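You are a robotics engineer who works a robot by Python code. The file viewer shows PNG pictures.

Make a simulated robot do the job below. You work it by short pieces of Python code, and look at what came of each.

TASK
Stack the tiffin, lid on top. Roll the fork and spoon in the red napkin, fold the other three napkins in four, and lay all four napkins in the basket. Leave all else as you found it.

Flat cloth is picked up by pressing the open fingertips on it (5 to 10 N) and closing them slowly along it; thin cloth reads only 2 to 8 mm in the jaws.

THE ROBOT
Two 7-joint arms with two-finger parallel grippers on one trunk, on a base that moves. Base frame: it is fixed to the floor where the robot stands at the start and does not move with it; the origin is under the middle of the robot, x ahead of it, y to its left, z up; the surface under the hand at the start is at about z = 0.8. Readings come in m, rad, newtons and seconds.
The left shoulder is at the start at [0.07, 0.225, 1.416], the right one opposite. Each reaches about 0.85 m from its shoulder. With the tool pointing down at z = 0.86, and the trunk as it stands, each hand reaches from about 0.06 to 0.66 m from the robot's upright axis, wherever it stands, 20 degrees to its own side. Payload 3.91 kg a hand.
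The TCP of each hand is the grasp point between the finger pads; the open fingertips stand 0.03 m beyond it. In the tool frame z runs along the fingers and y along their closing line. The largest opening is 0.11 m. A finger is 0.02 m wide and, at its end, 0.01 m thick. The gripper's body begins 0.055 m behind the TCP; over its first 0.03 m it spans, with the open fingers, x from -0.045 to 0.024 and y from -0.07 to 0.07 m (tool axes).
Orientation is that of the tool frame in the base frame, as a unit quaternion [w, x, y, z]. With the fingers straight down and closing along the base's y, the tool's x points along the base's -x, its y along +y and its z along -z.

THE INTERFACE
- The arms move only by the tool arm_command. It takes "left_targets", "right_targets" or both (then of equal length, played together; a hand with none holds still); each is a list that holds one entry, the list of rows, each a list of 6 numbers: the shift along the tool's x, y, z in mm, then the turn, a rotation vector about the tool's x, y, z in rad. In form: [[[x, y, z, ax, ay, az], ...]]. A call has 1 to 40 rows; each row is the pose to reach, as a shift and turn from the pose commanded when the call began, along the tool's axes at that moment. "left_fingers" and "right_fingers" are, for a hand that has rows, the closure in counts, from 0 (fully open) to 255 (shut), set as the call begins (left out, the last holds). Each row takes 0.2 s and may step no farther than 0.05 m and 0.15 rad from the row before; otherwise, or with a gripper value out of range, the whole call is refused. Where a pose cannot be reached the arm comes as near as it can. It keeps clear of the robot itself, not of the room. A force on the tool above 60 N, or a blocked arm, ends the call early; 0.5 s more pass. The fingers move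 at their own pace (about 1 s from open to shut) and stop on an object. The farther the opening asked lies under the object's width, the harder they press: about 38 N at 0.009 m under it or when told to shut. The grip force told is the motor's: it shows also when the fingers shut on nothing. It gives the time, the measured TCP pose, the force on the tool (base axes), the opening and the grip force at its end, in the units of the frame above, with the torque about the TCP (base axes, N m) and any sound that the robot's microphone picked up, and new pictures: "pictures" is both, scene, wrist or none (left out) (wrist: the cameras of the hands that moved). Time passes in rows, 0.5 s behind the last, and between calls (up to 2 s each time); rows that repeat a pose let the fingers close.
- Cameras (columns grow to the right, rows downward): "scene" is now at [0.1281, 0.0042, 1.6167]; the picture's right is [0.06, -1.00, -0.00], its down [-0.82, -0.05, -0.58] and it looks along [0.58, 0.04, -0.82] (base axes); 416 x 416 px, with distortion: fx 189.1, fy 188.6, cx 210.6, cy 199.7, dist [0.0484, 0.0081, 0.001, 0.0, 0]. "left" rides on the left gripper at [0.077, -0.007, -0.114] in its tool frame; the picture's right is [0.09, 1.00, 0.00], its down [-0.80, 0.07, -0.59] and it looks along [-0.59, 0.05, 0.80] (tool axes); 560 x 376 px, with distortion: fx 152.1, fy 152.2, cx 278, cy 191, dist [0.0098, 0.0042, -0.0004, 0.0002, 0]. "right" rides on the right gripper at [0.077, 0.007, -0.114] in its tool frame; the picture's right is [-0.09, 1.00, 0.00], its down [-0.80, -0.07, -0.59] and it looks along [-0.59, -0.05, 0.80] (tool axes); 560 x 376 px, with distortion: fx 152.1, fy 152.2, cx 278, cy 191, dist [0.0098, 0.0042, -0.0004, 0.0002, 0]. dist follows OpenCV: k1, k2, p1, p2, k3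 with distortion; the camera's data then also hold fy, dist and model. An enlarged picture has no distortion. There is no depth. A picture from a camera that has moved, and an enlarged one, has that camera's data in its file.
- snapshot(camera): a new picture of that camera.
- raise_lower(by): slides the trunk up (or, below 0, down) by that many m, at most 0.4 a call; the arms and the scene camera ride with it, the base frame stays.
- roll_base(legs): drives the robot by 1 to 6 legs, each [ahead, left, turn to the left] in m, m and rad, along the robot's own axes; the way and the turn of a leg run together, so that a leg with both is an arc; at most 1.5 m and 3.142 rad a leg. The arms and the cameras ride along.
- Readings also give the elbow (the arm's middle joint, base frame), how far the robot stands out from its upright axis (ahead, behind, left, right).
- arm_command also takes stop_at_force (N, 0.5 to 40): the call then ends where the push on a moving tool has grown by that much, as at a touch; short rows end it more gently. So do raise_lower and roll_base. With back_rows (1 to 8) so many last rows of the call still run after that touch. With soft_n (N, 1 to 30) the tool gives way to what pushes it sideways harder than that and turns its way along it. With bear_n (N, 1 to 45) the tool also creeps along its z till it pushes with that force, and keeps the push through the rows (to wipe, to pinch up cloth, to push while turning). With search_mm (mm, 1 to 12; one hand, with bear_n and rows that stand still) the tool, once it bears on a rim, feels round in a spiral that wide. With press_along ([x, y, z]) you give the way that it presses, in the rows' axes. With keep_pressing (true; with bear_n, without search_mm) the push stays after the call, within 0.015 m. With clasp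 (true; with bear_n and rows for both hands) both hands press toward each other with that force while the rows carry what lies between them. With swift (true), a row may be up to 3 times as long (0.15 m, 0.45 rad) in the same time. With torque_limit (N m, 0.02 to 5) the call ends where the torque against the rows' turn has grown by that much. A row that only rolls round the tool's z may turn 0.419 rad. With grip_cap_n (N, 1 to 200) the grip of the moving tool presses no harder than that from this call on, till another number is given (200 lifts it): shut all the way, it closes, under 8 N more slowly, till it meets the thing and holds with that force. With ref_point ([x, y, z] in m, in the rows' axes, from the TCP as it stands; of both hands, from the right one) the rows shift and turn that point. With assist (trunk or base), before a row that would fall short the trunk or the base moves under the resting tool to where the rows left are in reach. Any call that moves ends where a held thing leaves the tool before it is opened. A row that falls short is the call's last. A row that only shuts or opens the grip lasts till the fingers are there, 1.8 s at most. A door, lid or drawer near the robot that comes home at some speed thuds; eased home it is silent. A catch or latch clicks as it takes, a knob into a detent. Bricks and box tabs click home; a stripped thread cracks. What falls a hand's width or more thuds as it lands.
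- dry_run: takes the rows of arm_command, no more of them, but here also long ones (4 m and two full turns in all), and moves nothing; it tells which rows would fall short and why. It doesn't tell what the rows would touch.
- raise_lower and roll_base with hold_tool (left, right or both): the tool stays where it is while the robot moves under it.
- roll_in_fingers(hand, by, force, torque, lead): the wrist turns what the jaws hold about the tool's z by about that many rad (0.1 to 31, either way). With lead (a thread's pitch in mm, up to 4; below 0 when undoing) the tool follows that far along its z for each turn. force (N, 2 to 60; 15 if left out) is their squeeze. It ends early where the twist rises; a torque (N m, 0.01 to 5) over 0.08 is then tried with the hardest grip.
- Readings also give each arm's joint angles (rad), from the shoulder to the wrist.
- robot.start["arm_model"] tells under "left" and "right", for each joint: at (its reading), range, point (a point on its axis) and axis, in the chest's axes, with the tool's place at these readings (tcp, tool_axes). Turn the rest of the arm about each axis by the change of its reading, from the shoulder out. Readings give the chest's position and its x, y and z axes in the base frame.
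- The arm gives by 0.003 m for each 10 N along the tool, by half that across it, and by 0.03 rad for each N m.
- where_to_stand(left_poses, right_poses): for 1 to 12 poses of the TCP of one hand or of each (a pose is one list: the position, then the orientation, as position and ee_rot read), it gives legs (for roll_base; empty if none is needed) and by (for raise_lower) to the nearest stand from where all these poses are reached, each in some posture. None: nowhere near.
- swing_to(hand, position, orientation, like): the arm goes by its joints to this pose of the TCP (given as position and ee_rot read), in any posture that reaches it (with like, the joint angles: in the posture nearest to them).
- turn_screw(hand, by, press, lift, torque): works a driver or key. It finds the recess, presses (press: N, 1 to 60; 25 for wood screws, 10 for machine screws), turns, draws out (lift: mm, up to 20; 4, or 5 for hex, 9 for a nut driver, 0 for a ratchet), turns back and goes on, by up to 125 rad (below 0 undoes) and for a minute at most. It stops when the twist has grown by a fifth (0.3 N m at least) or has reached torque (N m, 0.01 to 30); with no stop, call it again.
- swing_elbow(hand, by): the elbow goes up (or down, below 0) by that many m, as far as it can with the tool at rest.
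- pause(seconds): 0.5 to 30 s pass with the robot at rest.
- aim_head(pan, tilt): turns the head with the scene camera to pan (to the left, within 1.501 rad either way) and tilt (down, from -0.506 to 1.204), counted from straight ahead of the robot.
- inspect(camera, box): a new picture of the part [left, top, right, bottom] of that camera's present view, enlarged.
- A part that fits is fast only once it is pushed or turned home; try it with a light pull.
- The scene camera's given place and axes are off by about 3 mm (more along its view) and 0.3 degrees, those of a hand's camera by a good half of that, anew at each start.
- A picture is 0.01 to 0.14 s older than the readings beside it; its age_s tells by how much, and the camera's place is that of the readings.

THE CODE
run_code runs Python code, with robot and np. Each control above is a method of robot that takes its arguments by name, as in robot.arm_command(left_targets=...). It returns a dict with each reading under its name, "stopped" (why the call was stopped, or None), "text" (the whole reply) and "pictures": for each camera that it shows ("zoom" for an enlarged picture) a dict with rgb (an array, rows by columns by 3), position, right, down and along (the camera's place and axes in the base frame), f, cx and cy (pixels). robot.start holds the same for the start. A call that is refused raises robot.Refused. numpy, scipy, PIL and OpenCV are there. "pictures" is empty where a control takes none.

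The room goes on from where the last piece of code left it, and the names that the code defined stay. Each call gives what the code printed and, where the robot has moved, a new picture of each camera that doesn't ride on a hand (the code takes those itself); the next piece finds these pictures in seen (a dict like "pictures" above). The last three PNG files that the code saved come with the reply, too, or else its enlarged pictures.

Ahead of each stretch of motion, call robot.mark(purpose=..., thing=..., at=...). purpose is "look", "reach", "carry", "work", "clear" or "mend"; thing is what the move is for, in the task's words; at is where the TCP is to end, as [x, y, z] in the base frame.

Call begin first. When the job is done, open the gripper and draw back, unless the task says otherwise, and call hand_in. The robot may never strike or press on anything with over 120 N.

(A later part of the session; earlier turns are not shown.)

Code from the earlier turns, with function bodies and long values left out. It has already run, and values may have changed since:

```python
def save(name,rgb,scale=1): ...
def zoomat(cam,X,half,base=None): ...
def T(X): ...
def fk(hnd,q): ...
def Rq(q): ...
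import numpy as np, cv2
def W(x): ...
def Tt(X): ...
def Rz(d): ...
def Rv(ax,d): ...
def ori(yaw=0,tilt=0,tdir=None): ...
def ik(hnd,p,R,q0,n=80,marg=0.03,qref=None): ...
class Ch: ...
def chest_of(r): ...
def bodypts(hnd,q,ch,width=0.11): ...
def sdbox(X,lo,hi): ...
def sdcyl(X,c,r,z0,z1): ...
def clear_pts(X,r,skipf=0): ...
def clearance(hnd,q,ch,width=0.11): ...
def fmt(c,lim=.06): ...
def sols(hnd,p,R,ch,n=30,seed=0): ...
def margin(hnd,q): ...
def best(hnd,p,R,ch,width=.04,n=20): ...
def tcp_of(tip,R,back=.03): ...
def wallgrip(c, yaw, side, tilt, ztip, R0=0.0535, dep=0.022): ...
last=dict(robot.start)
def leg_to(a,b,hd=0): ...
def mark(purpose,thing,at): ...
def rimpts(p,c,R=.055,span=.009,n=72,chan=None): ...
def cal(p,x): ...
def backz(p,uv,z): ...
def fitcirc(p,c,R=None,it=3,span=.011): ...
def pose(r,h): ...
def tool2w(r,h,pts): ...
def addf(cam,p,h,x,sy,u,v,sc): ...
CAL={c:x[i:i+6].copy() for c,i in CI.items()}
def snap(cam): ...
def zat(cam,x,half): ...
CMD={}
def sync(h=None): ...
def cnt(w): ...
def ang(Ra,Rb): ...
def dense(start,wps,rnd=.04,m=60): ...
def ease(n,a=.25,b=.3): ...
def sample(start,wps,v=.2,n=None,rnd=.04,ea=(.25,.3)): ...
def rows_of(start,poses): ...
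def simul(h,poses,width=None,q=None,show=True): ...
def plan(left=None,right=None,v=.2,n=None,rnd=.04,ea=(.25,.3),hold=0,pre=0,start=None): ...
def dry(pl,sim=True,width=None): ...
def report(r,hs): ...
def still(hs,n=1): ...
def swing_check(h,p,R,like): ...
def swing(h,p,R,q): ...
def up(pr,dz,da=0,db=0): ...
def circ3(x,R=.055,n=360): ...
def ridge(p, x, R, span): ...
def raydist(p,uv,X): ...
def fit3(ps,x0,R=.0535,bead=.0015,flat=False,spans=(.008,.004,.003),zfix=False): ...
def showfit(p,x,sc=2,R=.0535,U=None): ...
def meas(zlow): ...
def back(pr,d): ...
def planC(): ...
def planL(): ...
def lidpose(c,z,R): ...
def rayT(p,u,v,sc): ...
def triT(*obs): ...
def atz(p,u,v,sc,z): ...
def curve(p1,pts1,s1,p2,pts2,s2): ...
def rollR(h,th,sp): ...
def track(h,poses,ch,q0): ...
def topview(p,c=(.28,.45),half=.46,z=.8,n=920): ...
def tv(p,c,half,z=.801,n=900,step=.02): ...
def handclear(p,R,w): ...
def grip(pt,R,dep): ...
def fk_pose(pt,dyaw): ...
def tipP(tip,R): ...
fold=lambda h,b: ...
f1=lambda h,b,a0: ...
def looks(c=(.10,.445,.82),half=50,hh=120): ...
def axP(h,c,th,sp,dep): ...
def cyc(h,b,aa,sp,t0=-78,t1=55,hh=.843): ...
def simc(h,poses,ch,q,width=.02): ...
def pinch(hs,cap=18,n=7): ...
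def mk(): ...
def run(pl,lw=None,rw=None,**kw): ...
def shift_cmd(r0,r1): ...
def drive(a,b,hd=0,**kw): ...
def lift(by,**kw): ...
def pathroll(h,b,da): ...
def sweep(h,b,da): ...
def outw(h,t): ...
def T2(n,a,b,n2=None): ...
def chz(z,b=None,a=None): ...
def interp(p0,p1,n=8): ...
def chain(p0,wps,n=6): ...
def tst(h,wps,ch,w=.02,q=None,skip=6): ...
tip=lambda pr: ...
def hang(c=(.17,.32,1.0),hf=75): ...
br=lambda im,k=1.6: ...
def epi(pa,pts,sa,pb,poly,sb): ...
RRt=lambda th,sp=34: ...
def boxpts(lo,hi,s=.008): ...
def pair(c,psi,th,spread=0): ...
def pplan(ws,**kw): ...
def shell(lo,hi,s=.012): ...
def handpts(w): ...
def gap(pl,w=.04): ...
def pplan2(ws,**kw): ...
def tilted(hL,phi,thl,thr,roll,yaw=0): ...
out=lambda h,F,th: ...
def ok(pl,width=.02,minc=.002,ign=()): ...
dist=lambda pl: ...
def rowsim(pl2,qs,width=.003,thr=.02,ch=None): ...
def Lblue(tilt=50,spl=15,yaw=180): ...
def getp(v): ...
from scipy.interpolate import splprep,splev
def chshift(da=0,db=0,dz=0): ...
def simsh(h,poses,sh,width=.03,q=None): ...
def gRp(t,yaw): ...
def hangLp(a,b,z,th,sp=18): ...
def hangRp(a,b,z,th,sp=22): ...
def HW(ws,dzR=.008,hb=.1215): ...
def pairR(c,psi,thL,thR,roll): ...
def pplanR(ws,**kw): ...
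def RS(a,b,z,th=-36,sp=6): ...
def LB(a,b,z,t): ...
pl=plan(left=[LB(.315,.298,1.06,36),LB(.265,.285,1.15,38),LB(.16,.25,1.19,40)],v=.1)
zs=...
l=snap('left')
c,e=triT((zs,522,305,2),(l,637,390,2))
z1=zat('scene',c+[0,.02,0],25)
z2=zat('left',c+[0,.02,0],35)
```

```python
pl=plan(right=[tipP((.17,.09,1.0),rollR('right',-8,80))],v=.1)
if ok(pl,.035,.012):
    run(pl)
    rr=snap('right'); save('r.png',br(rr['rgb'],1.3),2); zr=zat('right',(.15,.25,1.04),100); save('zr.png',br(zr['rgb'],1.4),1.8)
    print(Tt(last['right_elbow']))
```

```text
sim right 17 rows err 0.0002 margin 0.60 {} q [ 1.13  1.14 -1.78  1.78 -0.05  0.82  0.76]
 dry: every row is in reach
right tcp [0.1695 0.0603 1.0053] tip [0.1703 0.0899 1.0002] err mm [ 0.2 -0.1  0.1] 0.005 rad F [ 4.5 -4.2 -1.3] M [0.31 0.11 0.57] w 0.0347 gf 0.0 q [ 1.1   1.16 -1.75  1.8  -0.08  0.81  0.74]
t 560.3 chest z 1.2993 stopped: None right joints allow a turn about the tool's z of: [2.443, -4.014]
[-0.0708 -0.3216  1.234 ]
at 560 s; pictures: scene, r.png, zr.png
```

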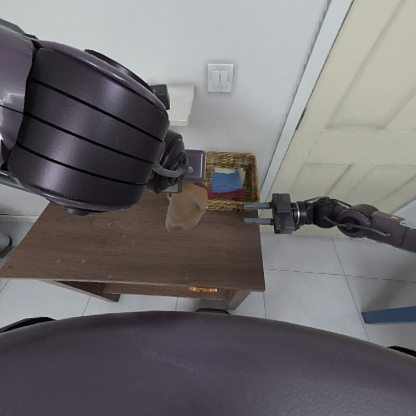

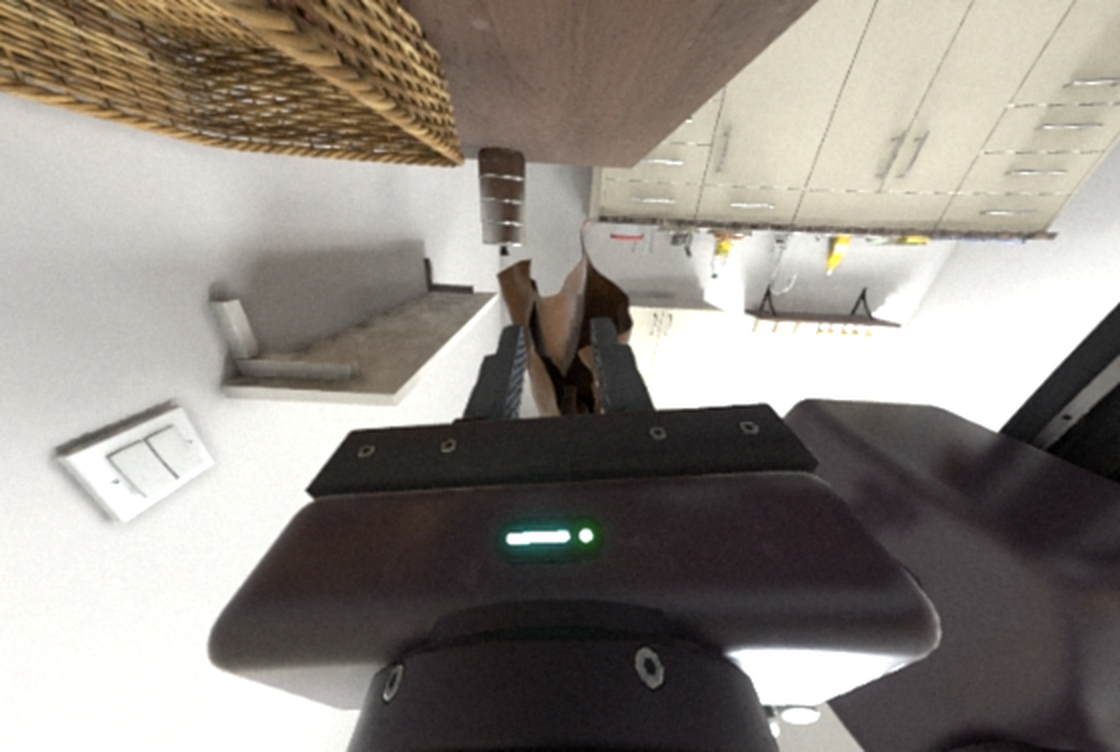

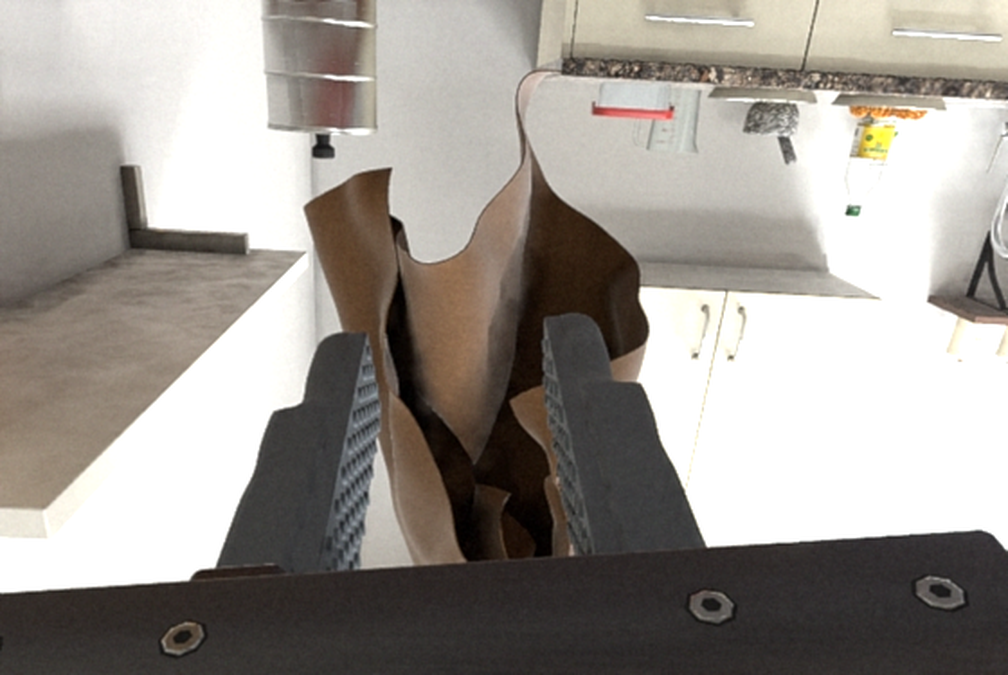

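```python
r1=robot.inspect(camera='right',box=[228,100,348,181]); z1=cal(r1['pictures']['zoom'],CAL['right']) if False else None
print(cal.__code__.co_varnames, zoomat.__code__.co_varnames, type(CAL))
c1,e=triT((zs,283,550,2),(zr,560,68,1.8)); print(c1,e)
for u,v in [(265,500),(283,550),(330,545),(400,540),(505,440),(470,425)]:
    for uu,vv in [(560,68),(390,168),(305,208),(640,270),(530,160)]:
        c,e=triT((zs,u,v,2),(zr,uu,vv,1.8))
        if e[0]<.004: print((u,v),(uu,vv),c,e)
za=zat('right',(.13,.26,.98),42); save('za.png',br(za['rgb'][::-1,::-1],1.8),1.8)
zb=zat('right',(.16,.26,1.03),42); save('zb.png',br(zb['rgb'][::-1,::-1],2.0),1.8)
zc=zat('scene',(.13,.26,1.0),28); save('zc.png',br(zc['rgb'],1.2),2)
```

```text
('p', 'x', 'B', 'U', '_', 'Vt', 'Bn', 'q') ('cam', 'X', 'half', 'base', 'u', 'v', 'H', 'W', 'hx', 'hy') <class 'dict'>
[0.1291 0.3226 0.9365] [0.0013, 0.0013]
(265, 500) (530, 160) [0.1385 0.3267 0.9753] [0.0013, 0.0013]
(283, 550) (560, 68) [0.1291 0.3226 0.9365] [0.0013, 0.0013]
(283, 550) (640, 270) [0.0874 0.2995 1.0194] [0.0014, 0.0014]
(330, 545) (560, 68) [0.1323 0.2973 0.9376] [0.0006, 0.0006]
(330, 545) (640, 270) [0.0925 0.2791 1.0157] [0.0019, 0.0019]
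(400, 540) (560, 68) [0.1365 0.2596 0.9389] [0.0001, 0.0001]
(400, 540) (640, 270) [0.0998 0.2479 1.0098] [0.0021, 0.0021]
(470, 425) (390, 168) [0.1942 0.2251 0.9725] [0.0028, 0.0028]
at 560 s; pictures: za.png, zb.png, zc.png
```

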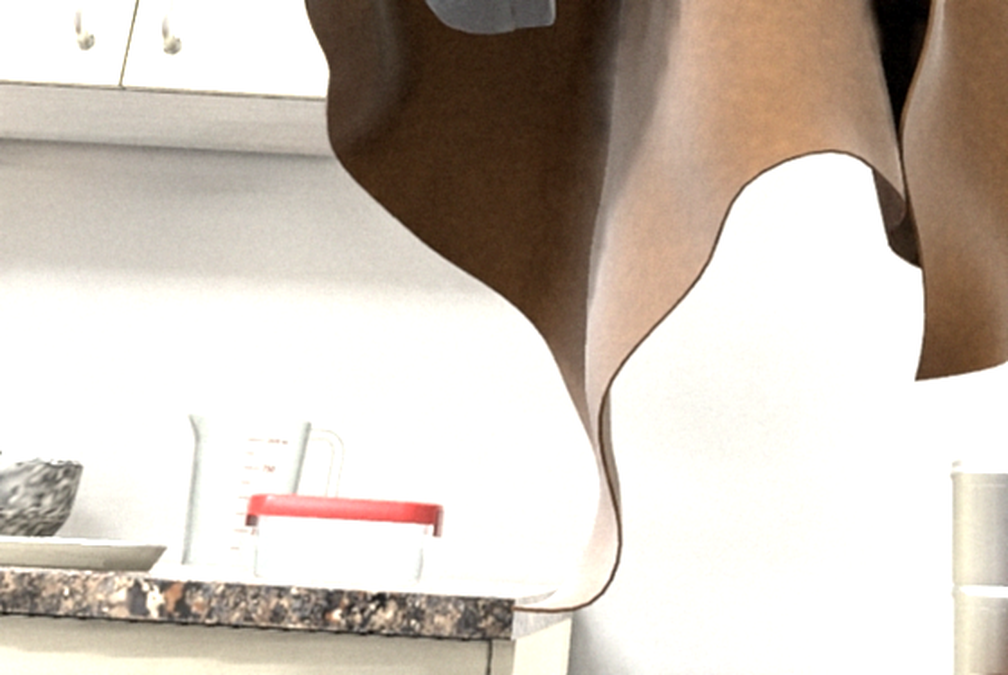

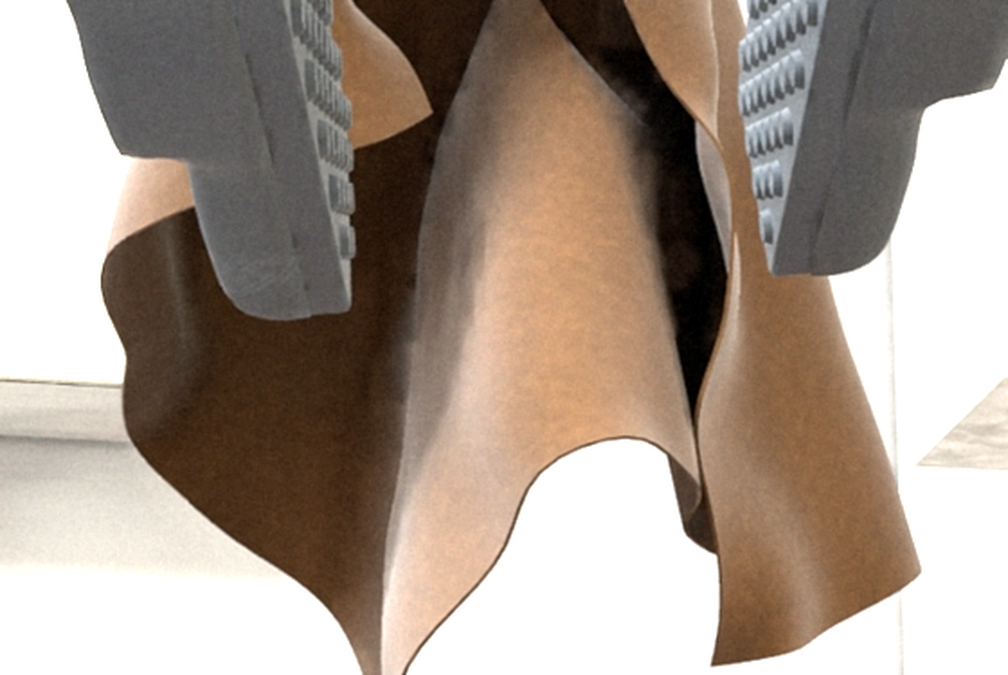

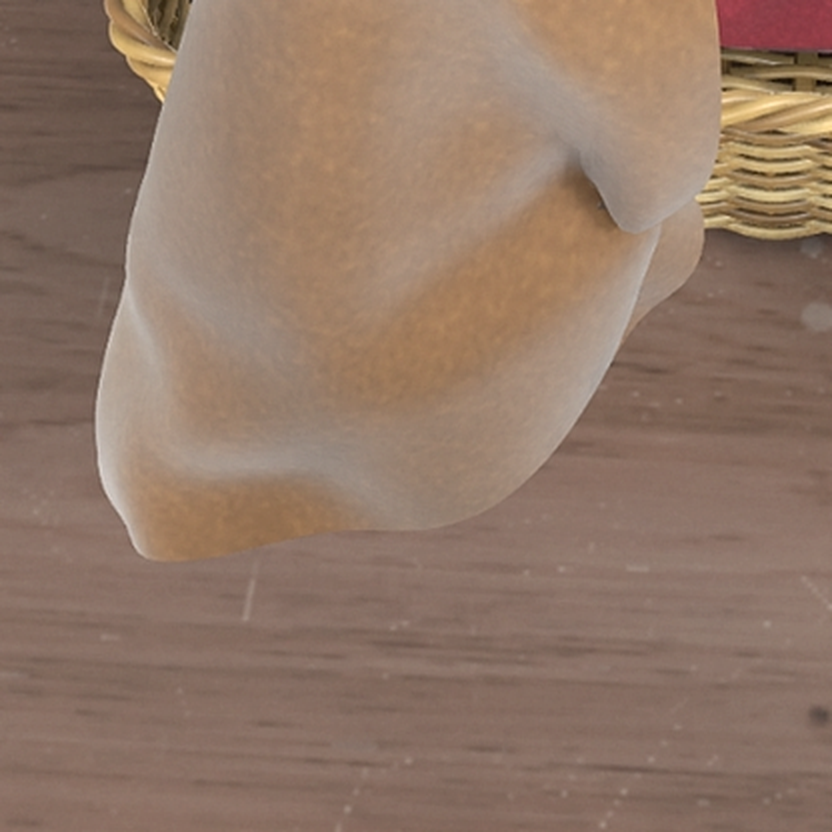

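```python
V1={'za':za,'zb':zb,'zr':zr,'rr':rr}
pl=plan(right=[tipP((.215,.135,.975),rollR('right',-8,82))],v=.1)
if ok(pl,.035,.008):
    run(pl)
    rr=snap('right'); zr=zat('right',(.17,.25,1.03),100); save('zr.png',br(zr['rgb'][::-1,::-1],1.5),1.8)
    zb2=zat('right',(.19,.24,.99),50); save('zb.png',br(zb2['rgb'][::-1,::-1],1.8),1.8); print(zb2['rgb'].shape,zr['rgb'].shape,zb['rgb'].shape)
```

```text
sim right 5 rows err 0.0001 margin 0.76 {'basket': 0.034} q [ 1.05  0.91 -1.71  1.55 -0.02  0.83  0.79]
 dry: every row is in reach
right tcp [0.2142 0.1058 0.9796] tip [0.2149 0.1356 0.9755] err mm [-0.2  0.6  0.5] 0.002 rad F [ 2.9 -4.6 -1.9] M [ 0.36 -0.05  0.36] w 0.0347 gf 0.0 q [ 1.06  0.92 -1.74  1.57  0.    0.83  0.8 ]
t 561.9 chest z 1.3 stopped: None right joints allow a turn about the tool's z of: [2.967, -4.363]
(375, 560, 3) (375, 560, 3) (375, 560, 3)
at 562 s; pictures: scene, zr.png, zb.png
```

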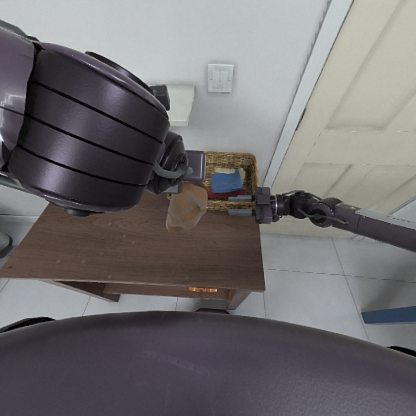

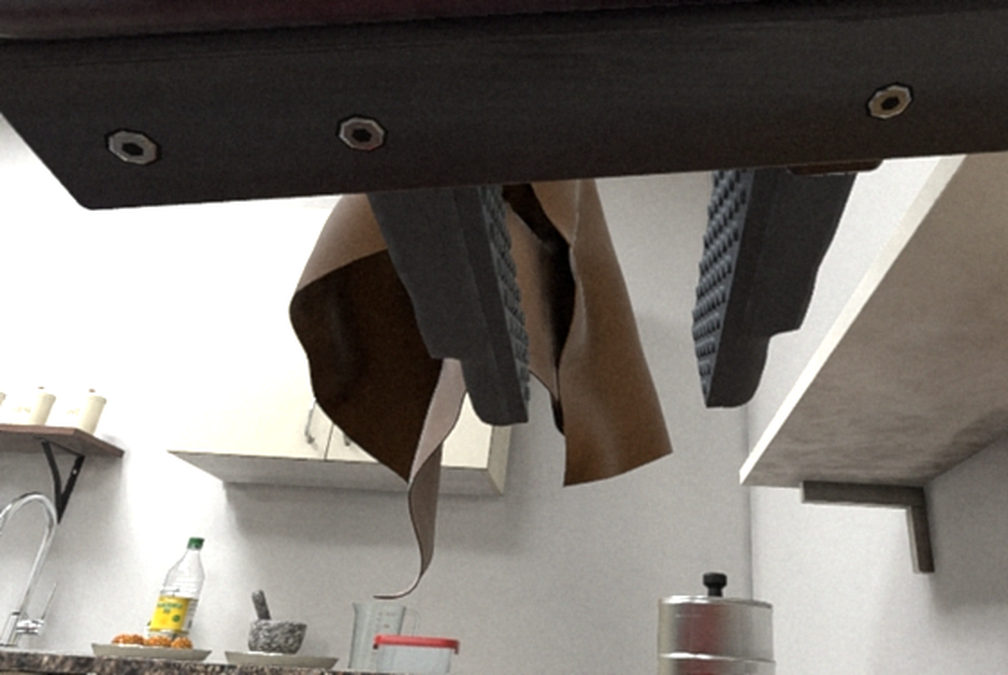

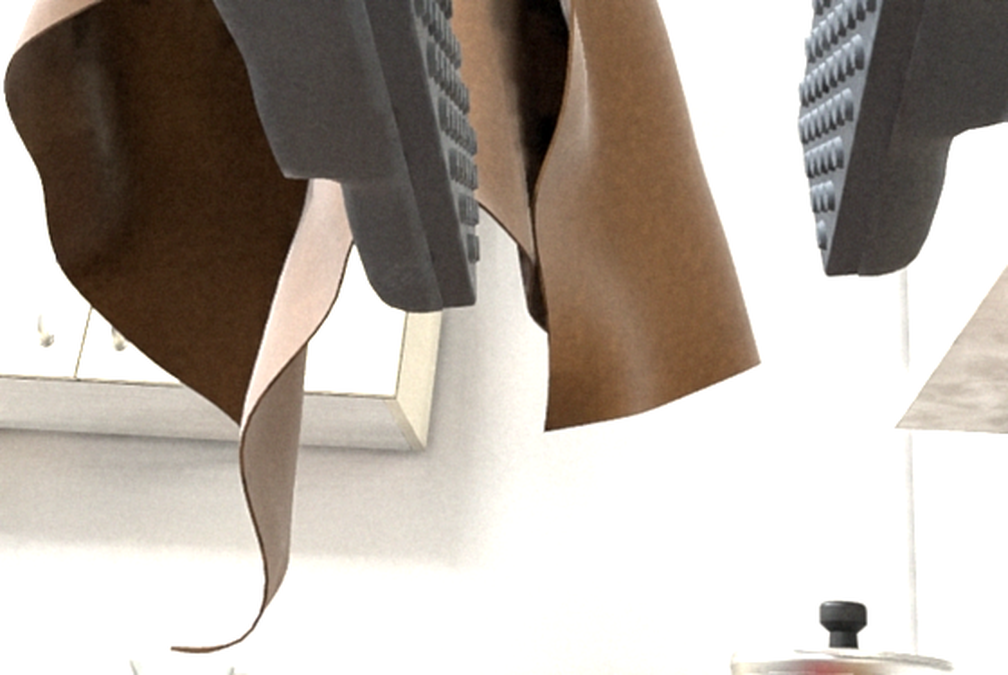

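```python
def F(p,u,v,s=1.8): return (p,p['rgb'].shape[1]*s-u,p['rgb'].shape[0]*s-v,s)
print('far corner',triT(F(V1['zb'],712,665),F(zb2,545,431)))
print('far sil',triT(F(V1['zb'],920,572),F(zb2,760,362)))
print('tail tip',triT((V1['zr'],561,68,1.8),F(zb2,171,648)), triT(F(V1['za'],515,607),F(zb2,171,648)))
print('tail bend',triT(F(V1['za'],600,430),F(zb2,241,455)),triT(F(V1['za'],618,560),F(zb2,265,600)))
print('hem up',triT(F(V1['zb'],697,420),F(zb2,533,210)),triT(F(V1['zb'],737,235),F(zb2,570,35)))
print('hem bottom',triT(F(V1['zb'],805,648),F(zb2,645,412)))
```

```text
far corner (array([0.1976, 0.2451, 0.9758]), [0.0, 0.0])
far sil (array([0.2354, 0.2639, 0.9945]), [0.0004, 0.0004])
tail tip (array([0.1365, 0.2596, 0.9393]), [0.0005, 0.0005]) (array([0.1355, 0.2642, 0.9401]), [0.0001, 0.0001])
tail bend (array([0.1495, 0.2316, 0.9658]), [0.0009, 0.0009]) (array([0.1518, 0.257 , 0.9478]), [0.0, 0.0])
hem up (array([0.1933, 0.2329, 1.0114]), [0.0004, 0.0004]) (array([0.1982, 0.2171, 1.038 ]), [0.0001, 0.0001])
hem bottom (array([0.2139, 0.2499, 0.9803]), [0.001, 0.001])
at 562 s; pictures: none, as the robot has not moved
```

```python
A_=np.array([(608,395),(611,450),(617,510),(621,545)],float); 
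for u,v in [(305,350),(300,420),(295,490),(288,560),(272,596)]:
    res=[triT(F(zb2,u,v),F(V1['za'],np.interp(vv,[330,395,450,510,545,590],[606,608,611,617,621,605]),vv)) for vv in np.arange(330,590,4)]
    i=int(np.argmin([r_[1][0] for r_ in res])); print('far edge',res[i])
Bn=np.array([(740,195),(710,260),(660,320),(615,375),(600,430),(606,480),(618,530),(615,575),(595,602),(560,609),(515,607)],float)
tck,_=splprep(Bn.T,s=0); Bd=np.array(splev(np.linspace(0,1,150),tck)).T
for u,v in [(340,290),(305,345),(260,398),(241,455),(250,520),(265,590),(245,637),(210,651),(171,648)]:
    res=[triT(F(zb2,u,v),F(V1['za'],*b_)) for b_ in Bd]; i=int(np.argmin([r_[1][0] for r_ in res])); print('near edge',res[i])
```

```text
far edge (array([0.1511, 0.2449, 0.984 ]), [0.0048, 0.0048])
far edge (array([0.1444, 0.2941, 0.9858]), [0.0002, 0.0002])
far edge (array([0.1462, 0.2921, 0.9719]), [0.0001, 0.0001])
far edge (array([0.149 , 0.2831, 0.9578]), [0.0001, 0.0001])
far edge (array([0.1515, 0.2632, 0.9492]), [0.0, 0.0])
near edge (array([0.1652, 0.2158, 0.9897]), [0.0, 0.0])
near edge (array([0.1593, 0.2233, 0.9826]), [0.0, 0.0])
near edge (array([0.1523, 0.2288, 0.9752]), [0.0001, 0.0001])
near edge (array([0.1486, 0.2374, 0.9677]), [0.0001, 0.0001])
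near edge (array([0.1493, 0.2476, 0.9591]), [0.0, 0.0])
near edge (array([0.1519, 0.2557, 0.9493]), [0.0001, 0.0001])
near edge (array([0.1489, 0.2592, 0.9419]), [0.0001, 0.0001])
near edge (array([0.1416, 0.2666, 0.9402]), [0.0001, 0.0001])
near edge (array([0.1355, 0.2642, 0.9401]), [0.0001, 0.0001])
at 562 s; pictures: none, as the robot has not moved
```

```python
RG=rollR('right',0,128); print(RG[:,2],RG[:,0])
tG=np.array((.148,.2735,1.054)); gR=tipP(tG,RG); aR=tipP(tG-RG[:,2]*.045,RG)
p0=up(CMD['right'],.1)
seq=chain(p0,[tipP((.17,.19,1.02),rollR('right',-3,112)),aR,gR],8)
print(simsh('right',seq,(0,0,.1),.05))
hold=tipP((.15,.12,1.25),rollR('right',-8,60))
print(simsh('right',seq+chain(gR,[tipP((.15,.20,1.12),rollR('right',0,100)),hold],8),(0,0,.1),.003))
```

```text
[0.     0.788  0.6157] [-0.      0.6157 -0.788 ]
(0.0, 0.43, {'table': 0.036}, array([ 0.4,  0.2, -1.3,  0.9,  0.3,  1.5,  0.9]))
(0.0, 0.3, {'table': 0.036}, array([ 1.4,  1.3, -1.4,  2.2, -0.6,  0.5,  1.1]))
at 562 s; pictures: none, as the robot has not moved
```

```python
lift(.10)
pl=plan(right=[tipP((.17,.19,1.03),rollR('right',-3,112)),tipP(tG-RG[:,2]*.04,RG)],v=.1)
if ok(pl,.05,.012):
    run(pl,rw=.05)
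    V2=zb2; zr=zat('right',tG,55); save('zr.png',br(zr['rgb'][::-1,::-1],1.3),1.8); zs=zat('scene',tG+[0,-.02,0],28); save('z.png',zs['rgb'],2); print(tip(pose(last,'left')))
```

```text
left tcp [0.141  0.2501 1.3106] tip [0.1603 0.2503 1.2876] err mm [-1.1  0.7 -0.3] 0.004 rad F [-0.5 -2.  -0.5] M [ 0.1  -0.06  0.1 ] w 0.0016 gf 22.7 q [ 2.56  0.46 -1.89  2.43 -1.26  0.04  0.36]
right tcp [0.2149 0.105  1.0783] tip [0.2156 0.1347 1.0742] err mm [-0.2  0.6  0.5] 0.002 rad F [ 4.9 -2.7 -1.7] M [0.26 0.12 0.54] w 0.0347 gf 0.0 q [ 1.07  0.92 -1.75  1.57  0.02  0.83  0.8 ]
t 563.7 chest z 1.3992 stopped: None
 sim right 18 rows err 0.0002 margin 0.45 {'table': 0.039} q [ 0.41  0.19 -1.22  0.79  0.32  1.56  0.9 ]
 dry: every row is in reach
right tcp [0.1474 0.2191 1.0124] tip [0.1475 0.2427 1.031 ] err mm [-0.6  0.8  1.5] 0.004 rad F [ 5.8 -0.5  1.9] M [-0.34 -0.39  0.32] w 0.0497 gf 0.1 q [ 0.4   0.21 -1.22  0.83  0.3   1.54  0.87]
t 568.7 chest z 1.3991 stopped: None right joints allow a turn about the tool's z of: [2.618, -2.443]
[0.1598 0.2517 1.2883]
at 569 s; pictures: scene, zr.png, z.png
```

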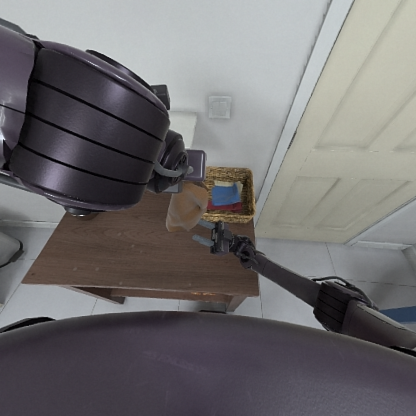

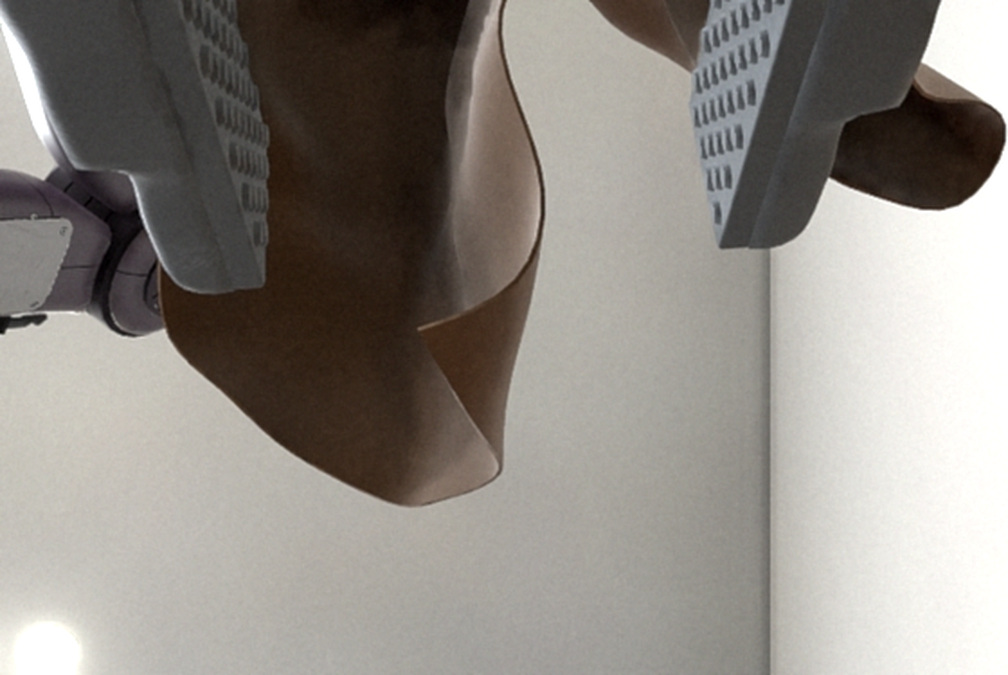

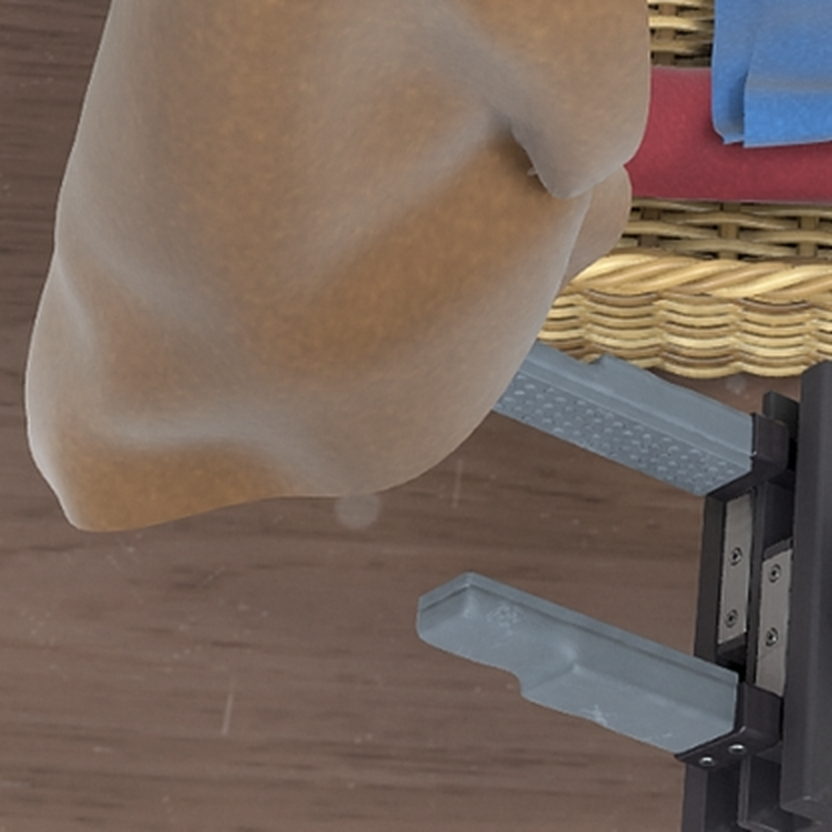

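```python
p,u,v,s=F(zr,418,329); print(atz(p,u,v,s,1.039))
pl=plan(right=[tipP(tG+[0,.001,0],RG)],v=.05)
if ok(pl,.05,.012):
    run(pl); run(still(['right'],6),rw=0,grip_cap_n=24)
    zr=zat('right',tG,55); save('zr.png',br(zr['rgb'][::-1,::-1],1.3),1.8); zs=zat('scene',tG+[0,-.02,0],28); save('z.png',zs['rgb'],2)
```

```text
[0.137  0.2628 1.039 ]
 sim right 6 rows err 0.0001 margin 0.46 {'table': 0.042} q [ 0.43  0.2  -1.25  0.9   0.3   1.45  0.88]
 dry: every row is in reach
right tcp [0.1474 0.2518 1.0381] tip [0.1476 0.2753 1.0567] err mm [-0.6  0.9  2.6] 0.007 rad F [ 5.6 -1.9  0.3] M [-0.3  -0.63  0.24] w 0.0497 gf 0.1 q [ 0.42  0.21 -1.26  0.94  0.3   1.43  0.87]
t 570.2 chest z 1.3991 stopped: None right joints allow a turn about the tool's z of: [3.316, -2.443]
right tcp [0.1477 0.2514 1.0376] tip [0.1479 0.275  1.0562] err mm [-0.3  0.6  2.1] 0.006 rad F [ 5.8 -0.9  1. ] M [-0.22 -0.41  0.3 ] w 0.0018 gf 22.8 q [ 0.42  0.21 -1.26  0.93  0.3   1.43  0.87]
t 573.6 chest z 1.3991 stopped: None right joints allow a turn about the tool's z of: [3.316, -2.443]
at 574 s; pictures: scene, zr.png, z.png
```

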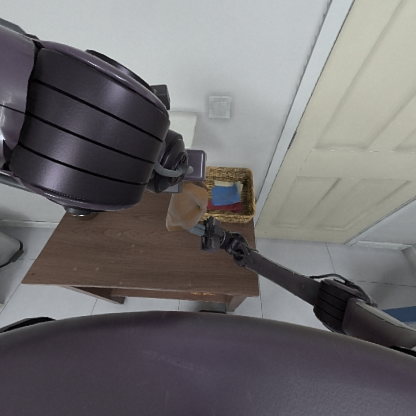

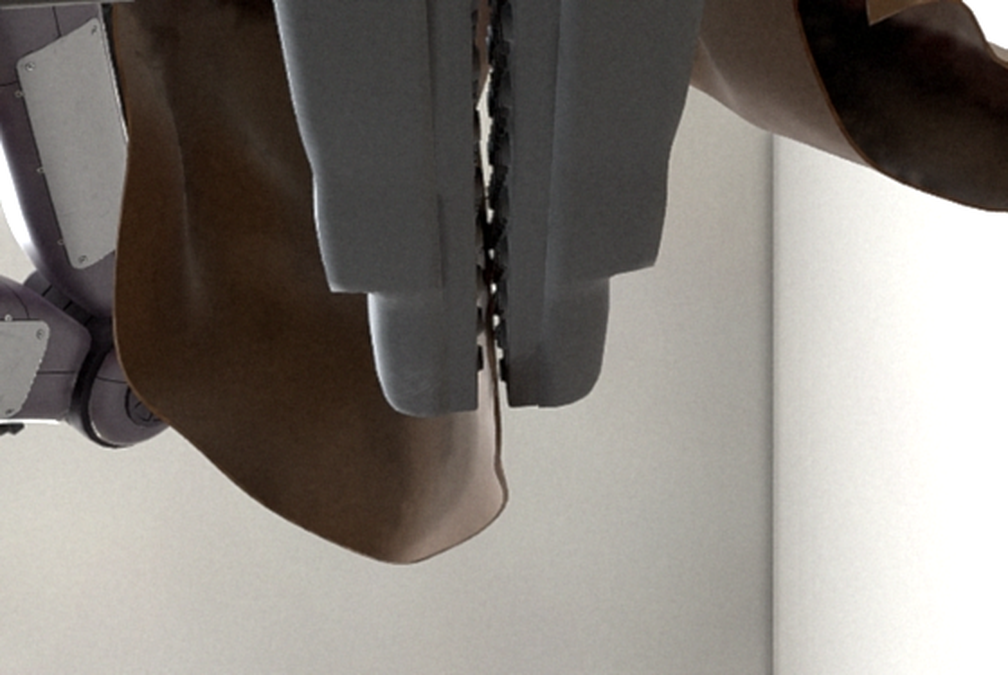

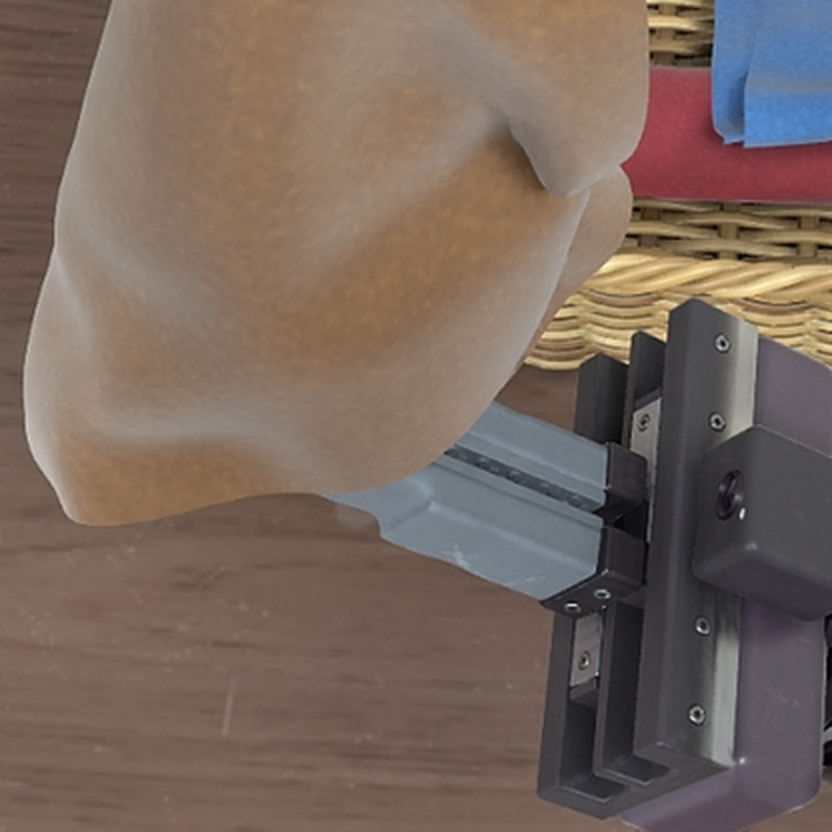

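```python
pl=plan(right=[tipP((.148,.16,1.12),rollR('right',-2,92)),tipP((.14,.10,1.25),rollR('right',-10,45))],
        left=[tipP((.16,.315,1.265),Rv([1,0,0],-12)@ori(205,32,0)),tipP((.155,.30,1.15),rollR('left',-14,35))],n=30)
print([round(float(np.linalg.norm(tip(a)-tip(b))),3) for a,b in zip(pl['left'],pl['right'])][::3])
if ok(pl,.003,.012):
    run(pl)
    zs=zat('scene',(.15,.19,1.1),70); save('z.png',zs['rgb'],2); save('l.png',br(snap('left')['rgb'],1.3),2); save('r.png',br(snap('right')['rgb'],1.3),2)
```

```text
[0.232, 0.217, 0.202, 0.201, 0.194, 0.179, 0.175, 0.186, 0.204, 0.219]
 sim left 30 rows err 0.0002 margin 0.03 {} q [ 2.08  1.26 -2.19  2.26 -0.74  0.19  0.95]
 sim right 30 rows err 0.0002 margin 0.23 {} q [ 1.57  1.24 -1.34  2.28 -0.94  0.37  1.17]
 dry: every row is in reach
 gap 0.159
left tcp [0.1478 0.3175 1.1742] tip [0.1538 0.3002 1.1505] err mm [-1.3  0.3  0.4] 0.008 rad F [-0.6 -0.3 -0.5] M [-0.22  0.05  0.15] w 0.0016 gf 23.0 q [ 2.05  1.3  -2.15  2.28 -0.76  0.18  0.94]
right tcp [0.1361 0.0785 1.273 ] tip [0.1398 0.0997 1.2521] err mm [-0.2 -0.3  2.1] 0.005 rad F [ 1.7 -1.8 -1.6] M [0.35 0.37 0.02] w 0.0018 gf 23.3 q [ 1.61  1.25 -1.38  2.3  -0.93  0.37  1.19]
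t 580.8 chest z 1.3989 stopped: None left joints allow a turn about the tool's z of: [4.014, -2.094] right joints allow a turn about the tool's z of: [1.745, -4.189]
at 581 s; pictures: scene, z.png, l.png, r.png
```

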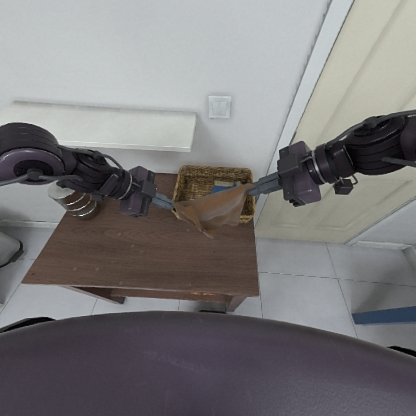

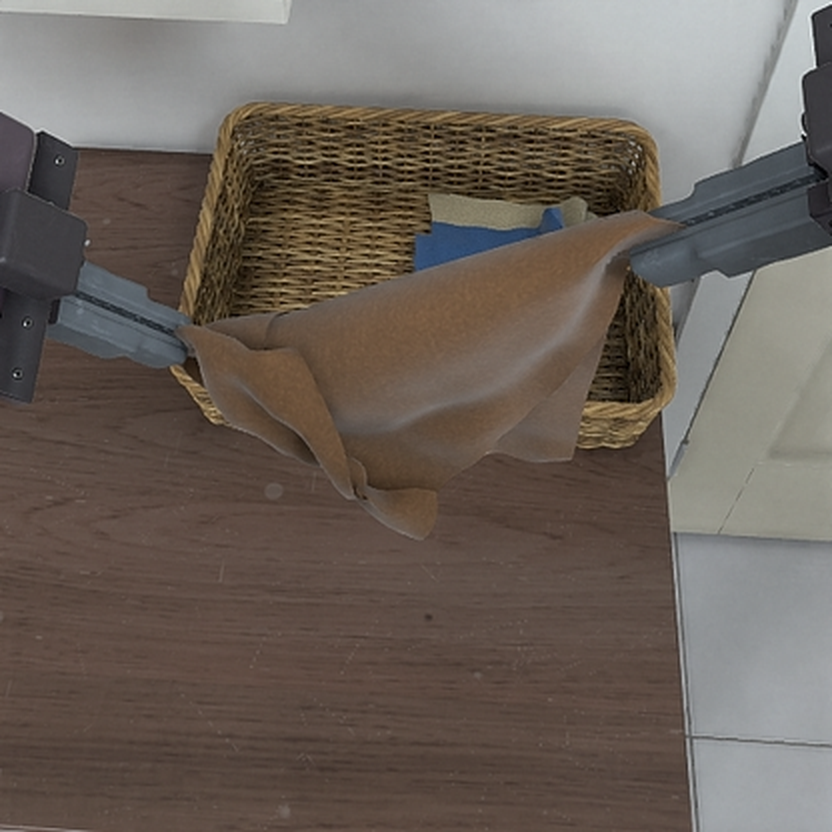

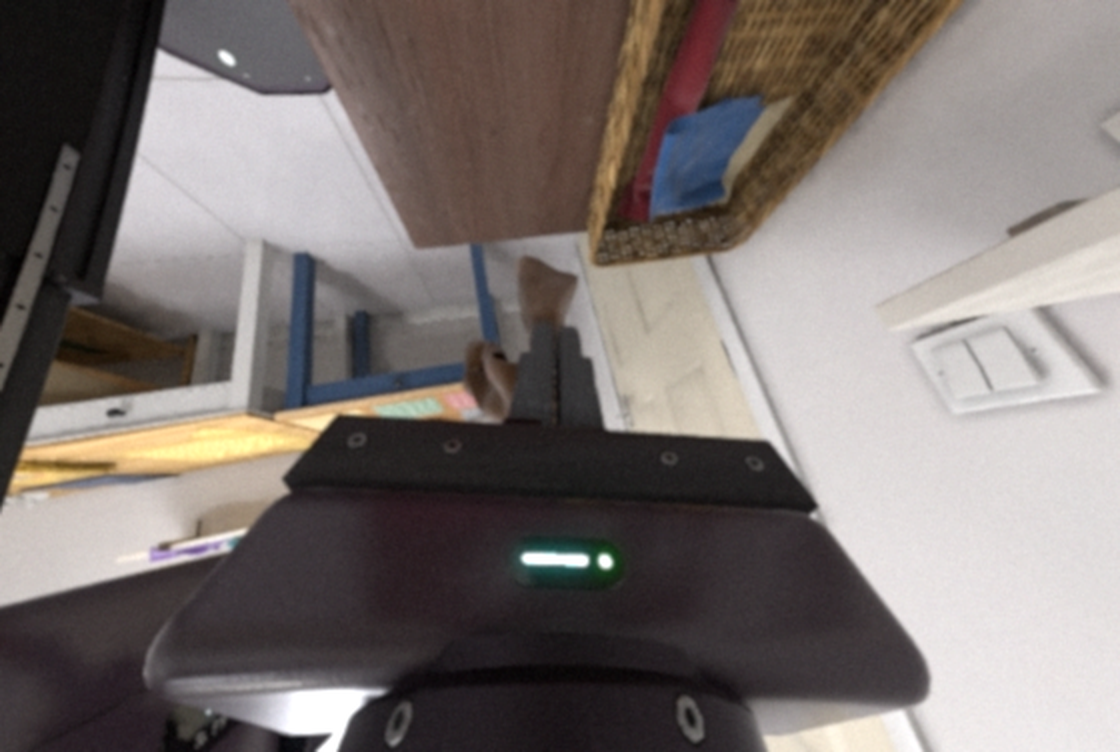

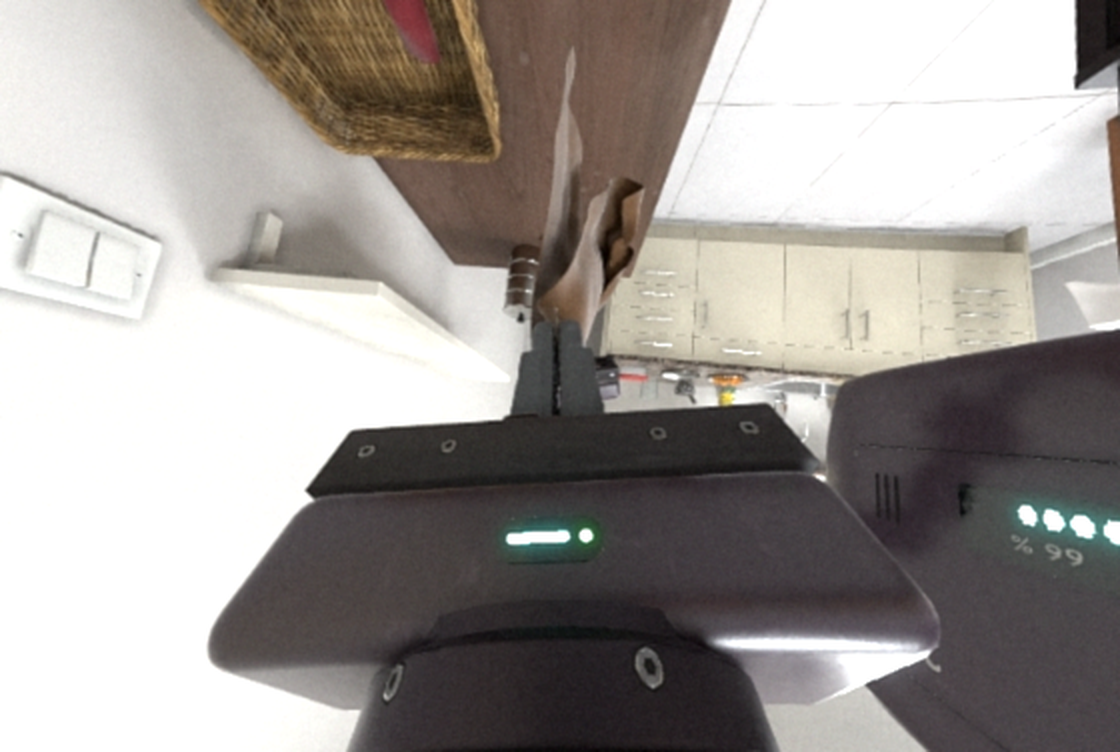

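```python
rr=snap('right'); l=snap('left')
print(triT((zs,572,460,2),(rr,573,47,2)), triT((zs,420,540,2),(rr,643,187,2)), triT((zs,357,495,2),(rr,628,275,2)))
k,_=triT((zs,357,495,2),(rr,628,275,2))
z1=zat('scene',k,16); save('z1.png',br(z1['rgb'],1.4),2)
z2=zat('right',k+[0,-.02,0],32); save('z2.png',br(z2['rgb'],1.5),1.8)
z3=zat('left',k+[0,-.02,0],32); save('z3.png',br(z3['rgb'],1.5),1.8)
```

```text
(array([0.15  , 0.104 , 1.0634]), [0.0002, 0.0002]) (array([0.0883, 0.1806, 1.0904]), [0.0002, 0.0002]) (array([0.0862, 0.2098, 1.1515]), [0.0054, 0.0054])
at 581 s; pictures: z1.png, z2.png, z3.png
```

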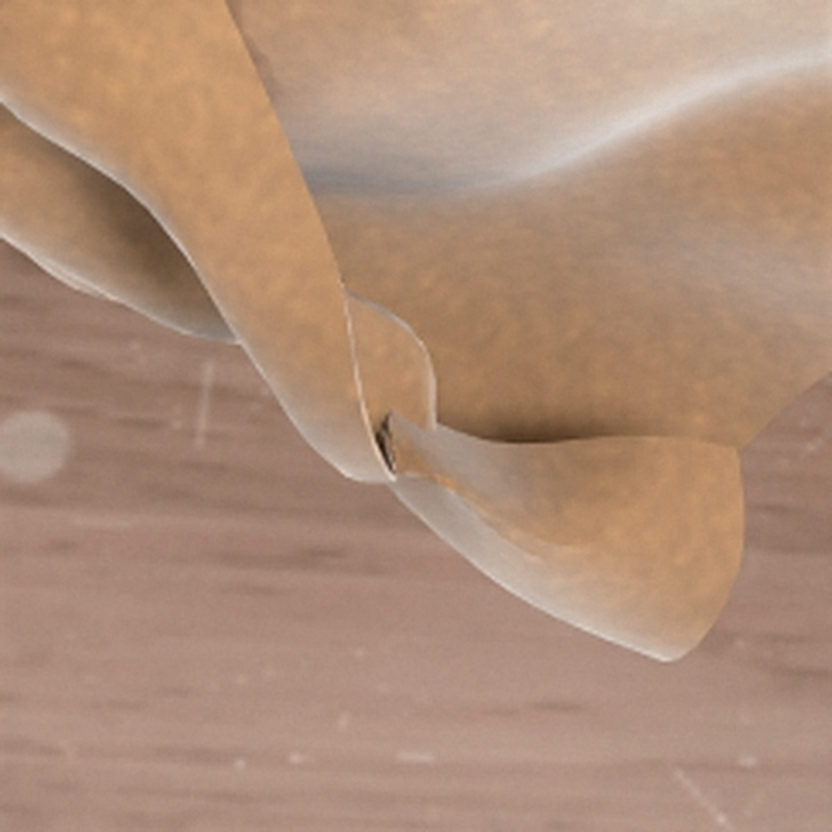

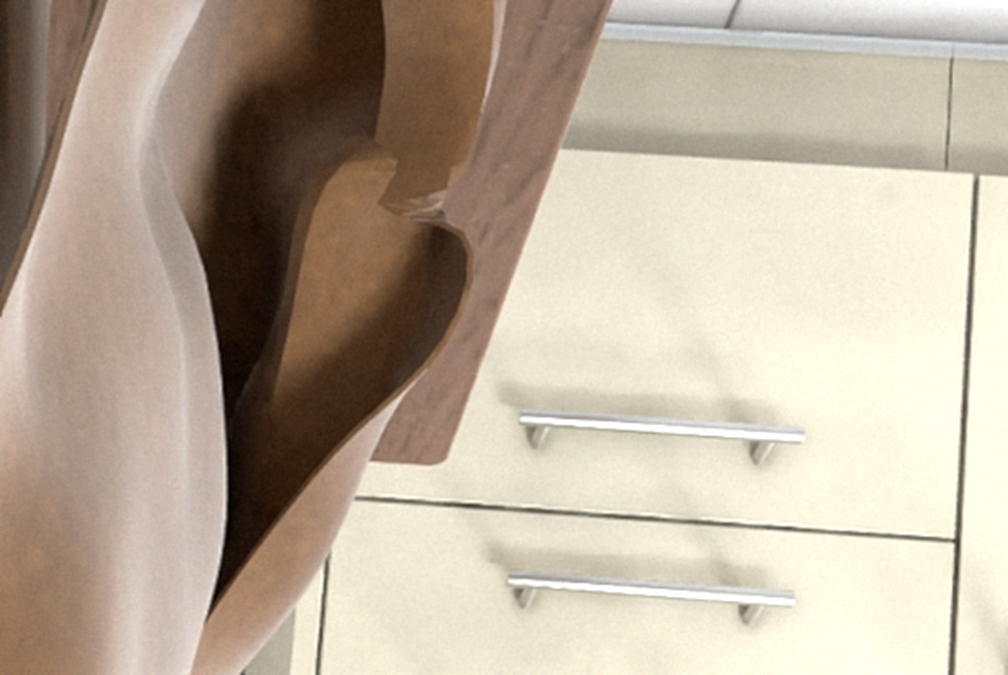

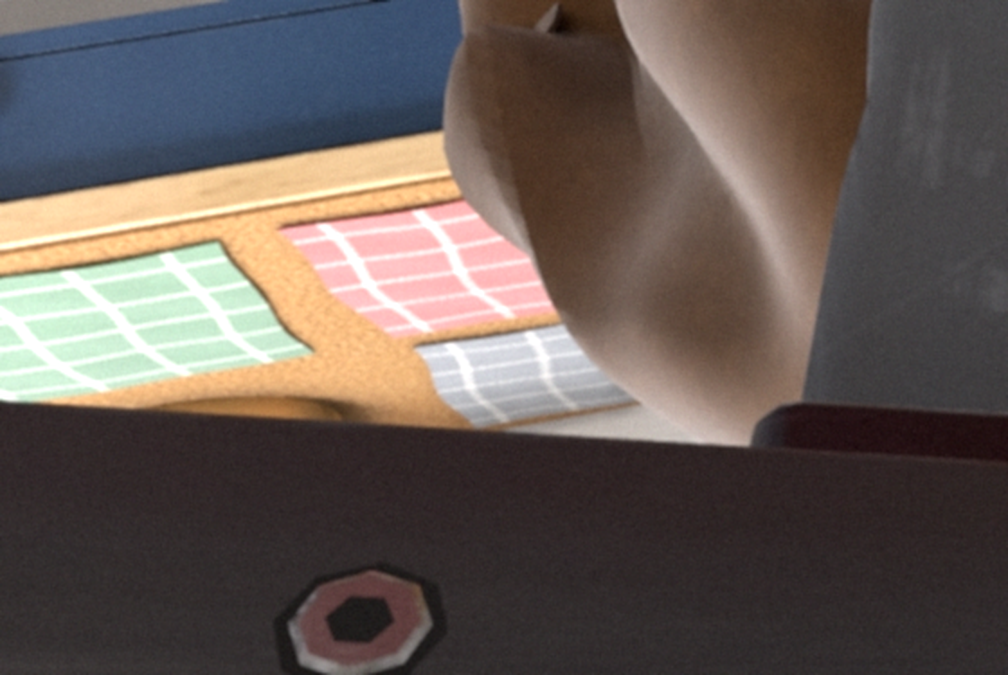

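```python
pl=plan(left=[tipP((.155,.30,1.13),rollR('left',-13,40)),tipP((.15,.30,1.06),rollR('left',-10,60)),tipP((.15,.28,.995),rollR('left',-8,82))],v=.08)
if ok(pl,.04,.012):
    run(pl,lw=.04)
    zs=zat('scene',(.14,.12,1.05),60); save('z.png',zs['rgb'],2); zl=zat('left',(.14,.11,1.0),95); save('l.png',br(zl['rgb'][::-1,::-1],1.4),1.8); rr=snap('right'); save('r.png',br(rr['rgb'],1.3),2)
```

```text
sim left 23 rows err 0.0002 margin 0.26 {} q [ 1.06  0.96 -2.1   1.47  0.4   0.97  0.85]
 dry: every row is in reach
left tcp [0.1492 0.31   0.9998] tip [0.15   0.2803 0.9956] err mm [-0.2  0.3  0.7] 0.006 rad F [1.3 1.9 1.3] M [-0.06 -0.05 -0.14] w 0.0397 gf 0.1 q [ 1.02  1.   -2.02  1.5   0.3   0.97  0.77]
t 585.7 chest z 1.3995 stopped: None left joints allow a turn about the tool's z of: [4.189, -3.316]
at 588 s; pictures: scene, z.png, l.png, r.png
```

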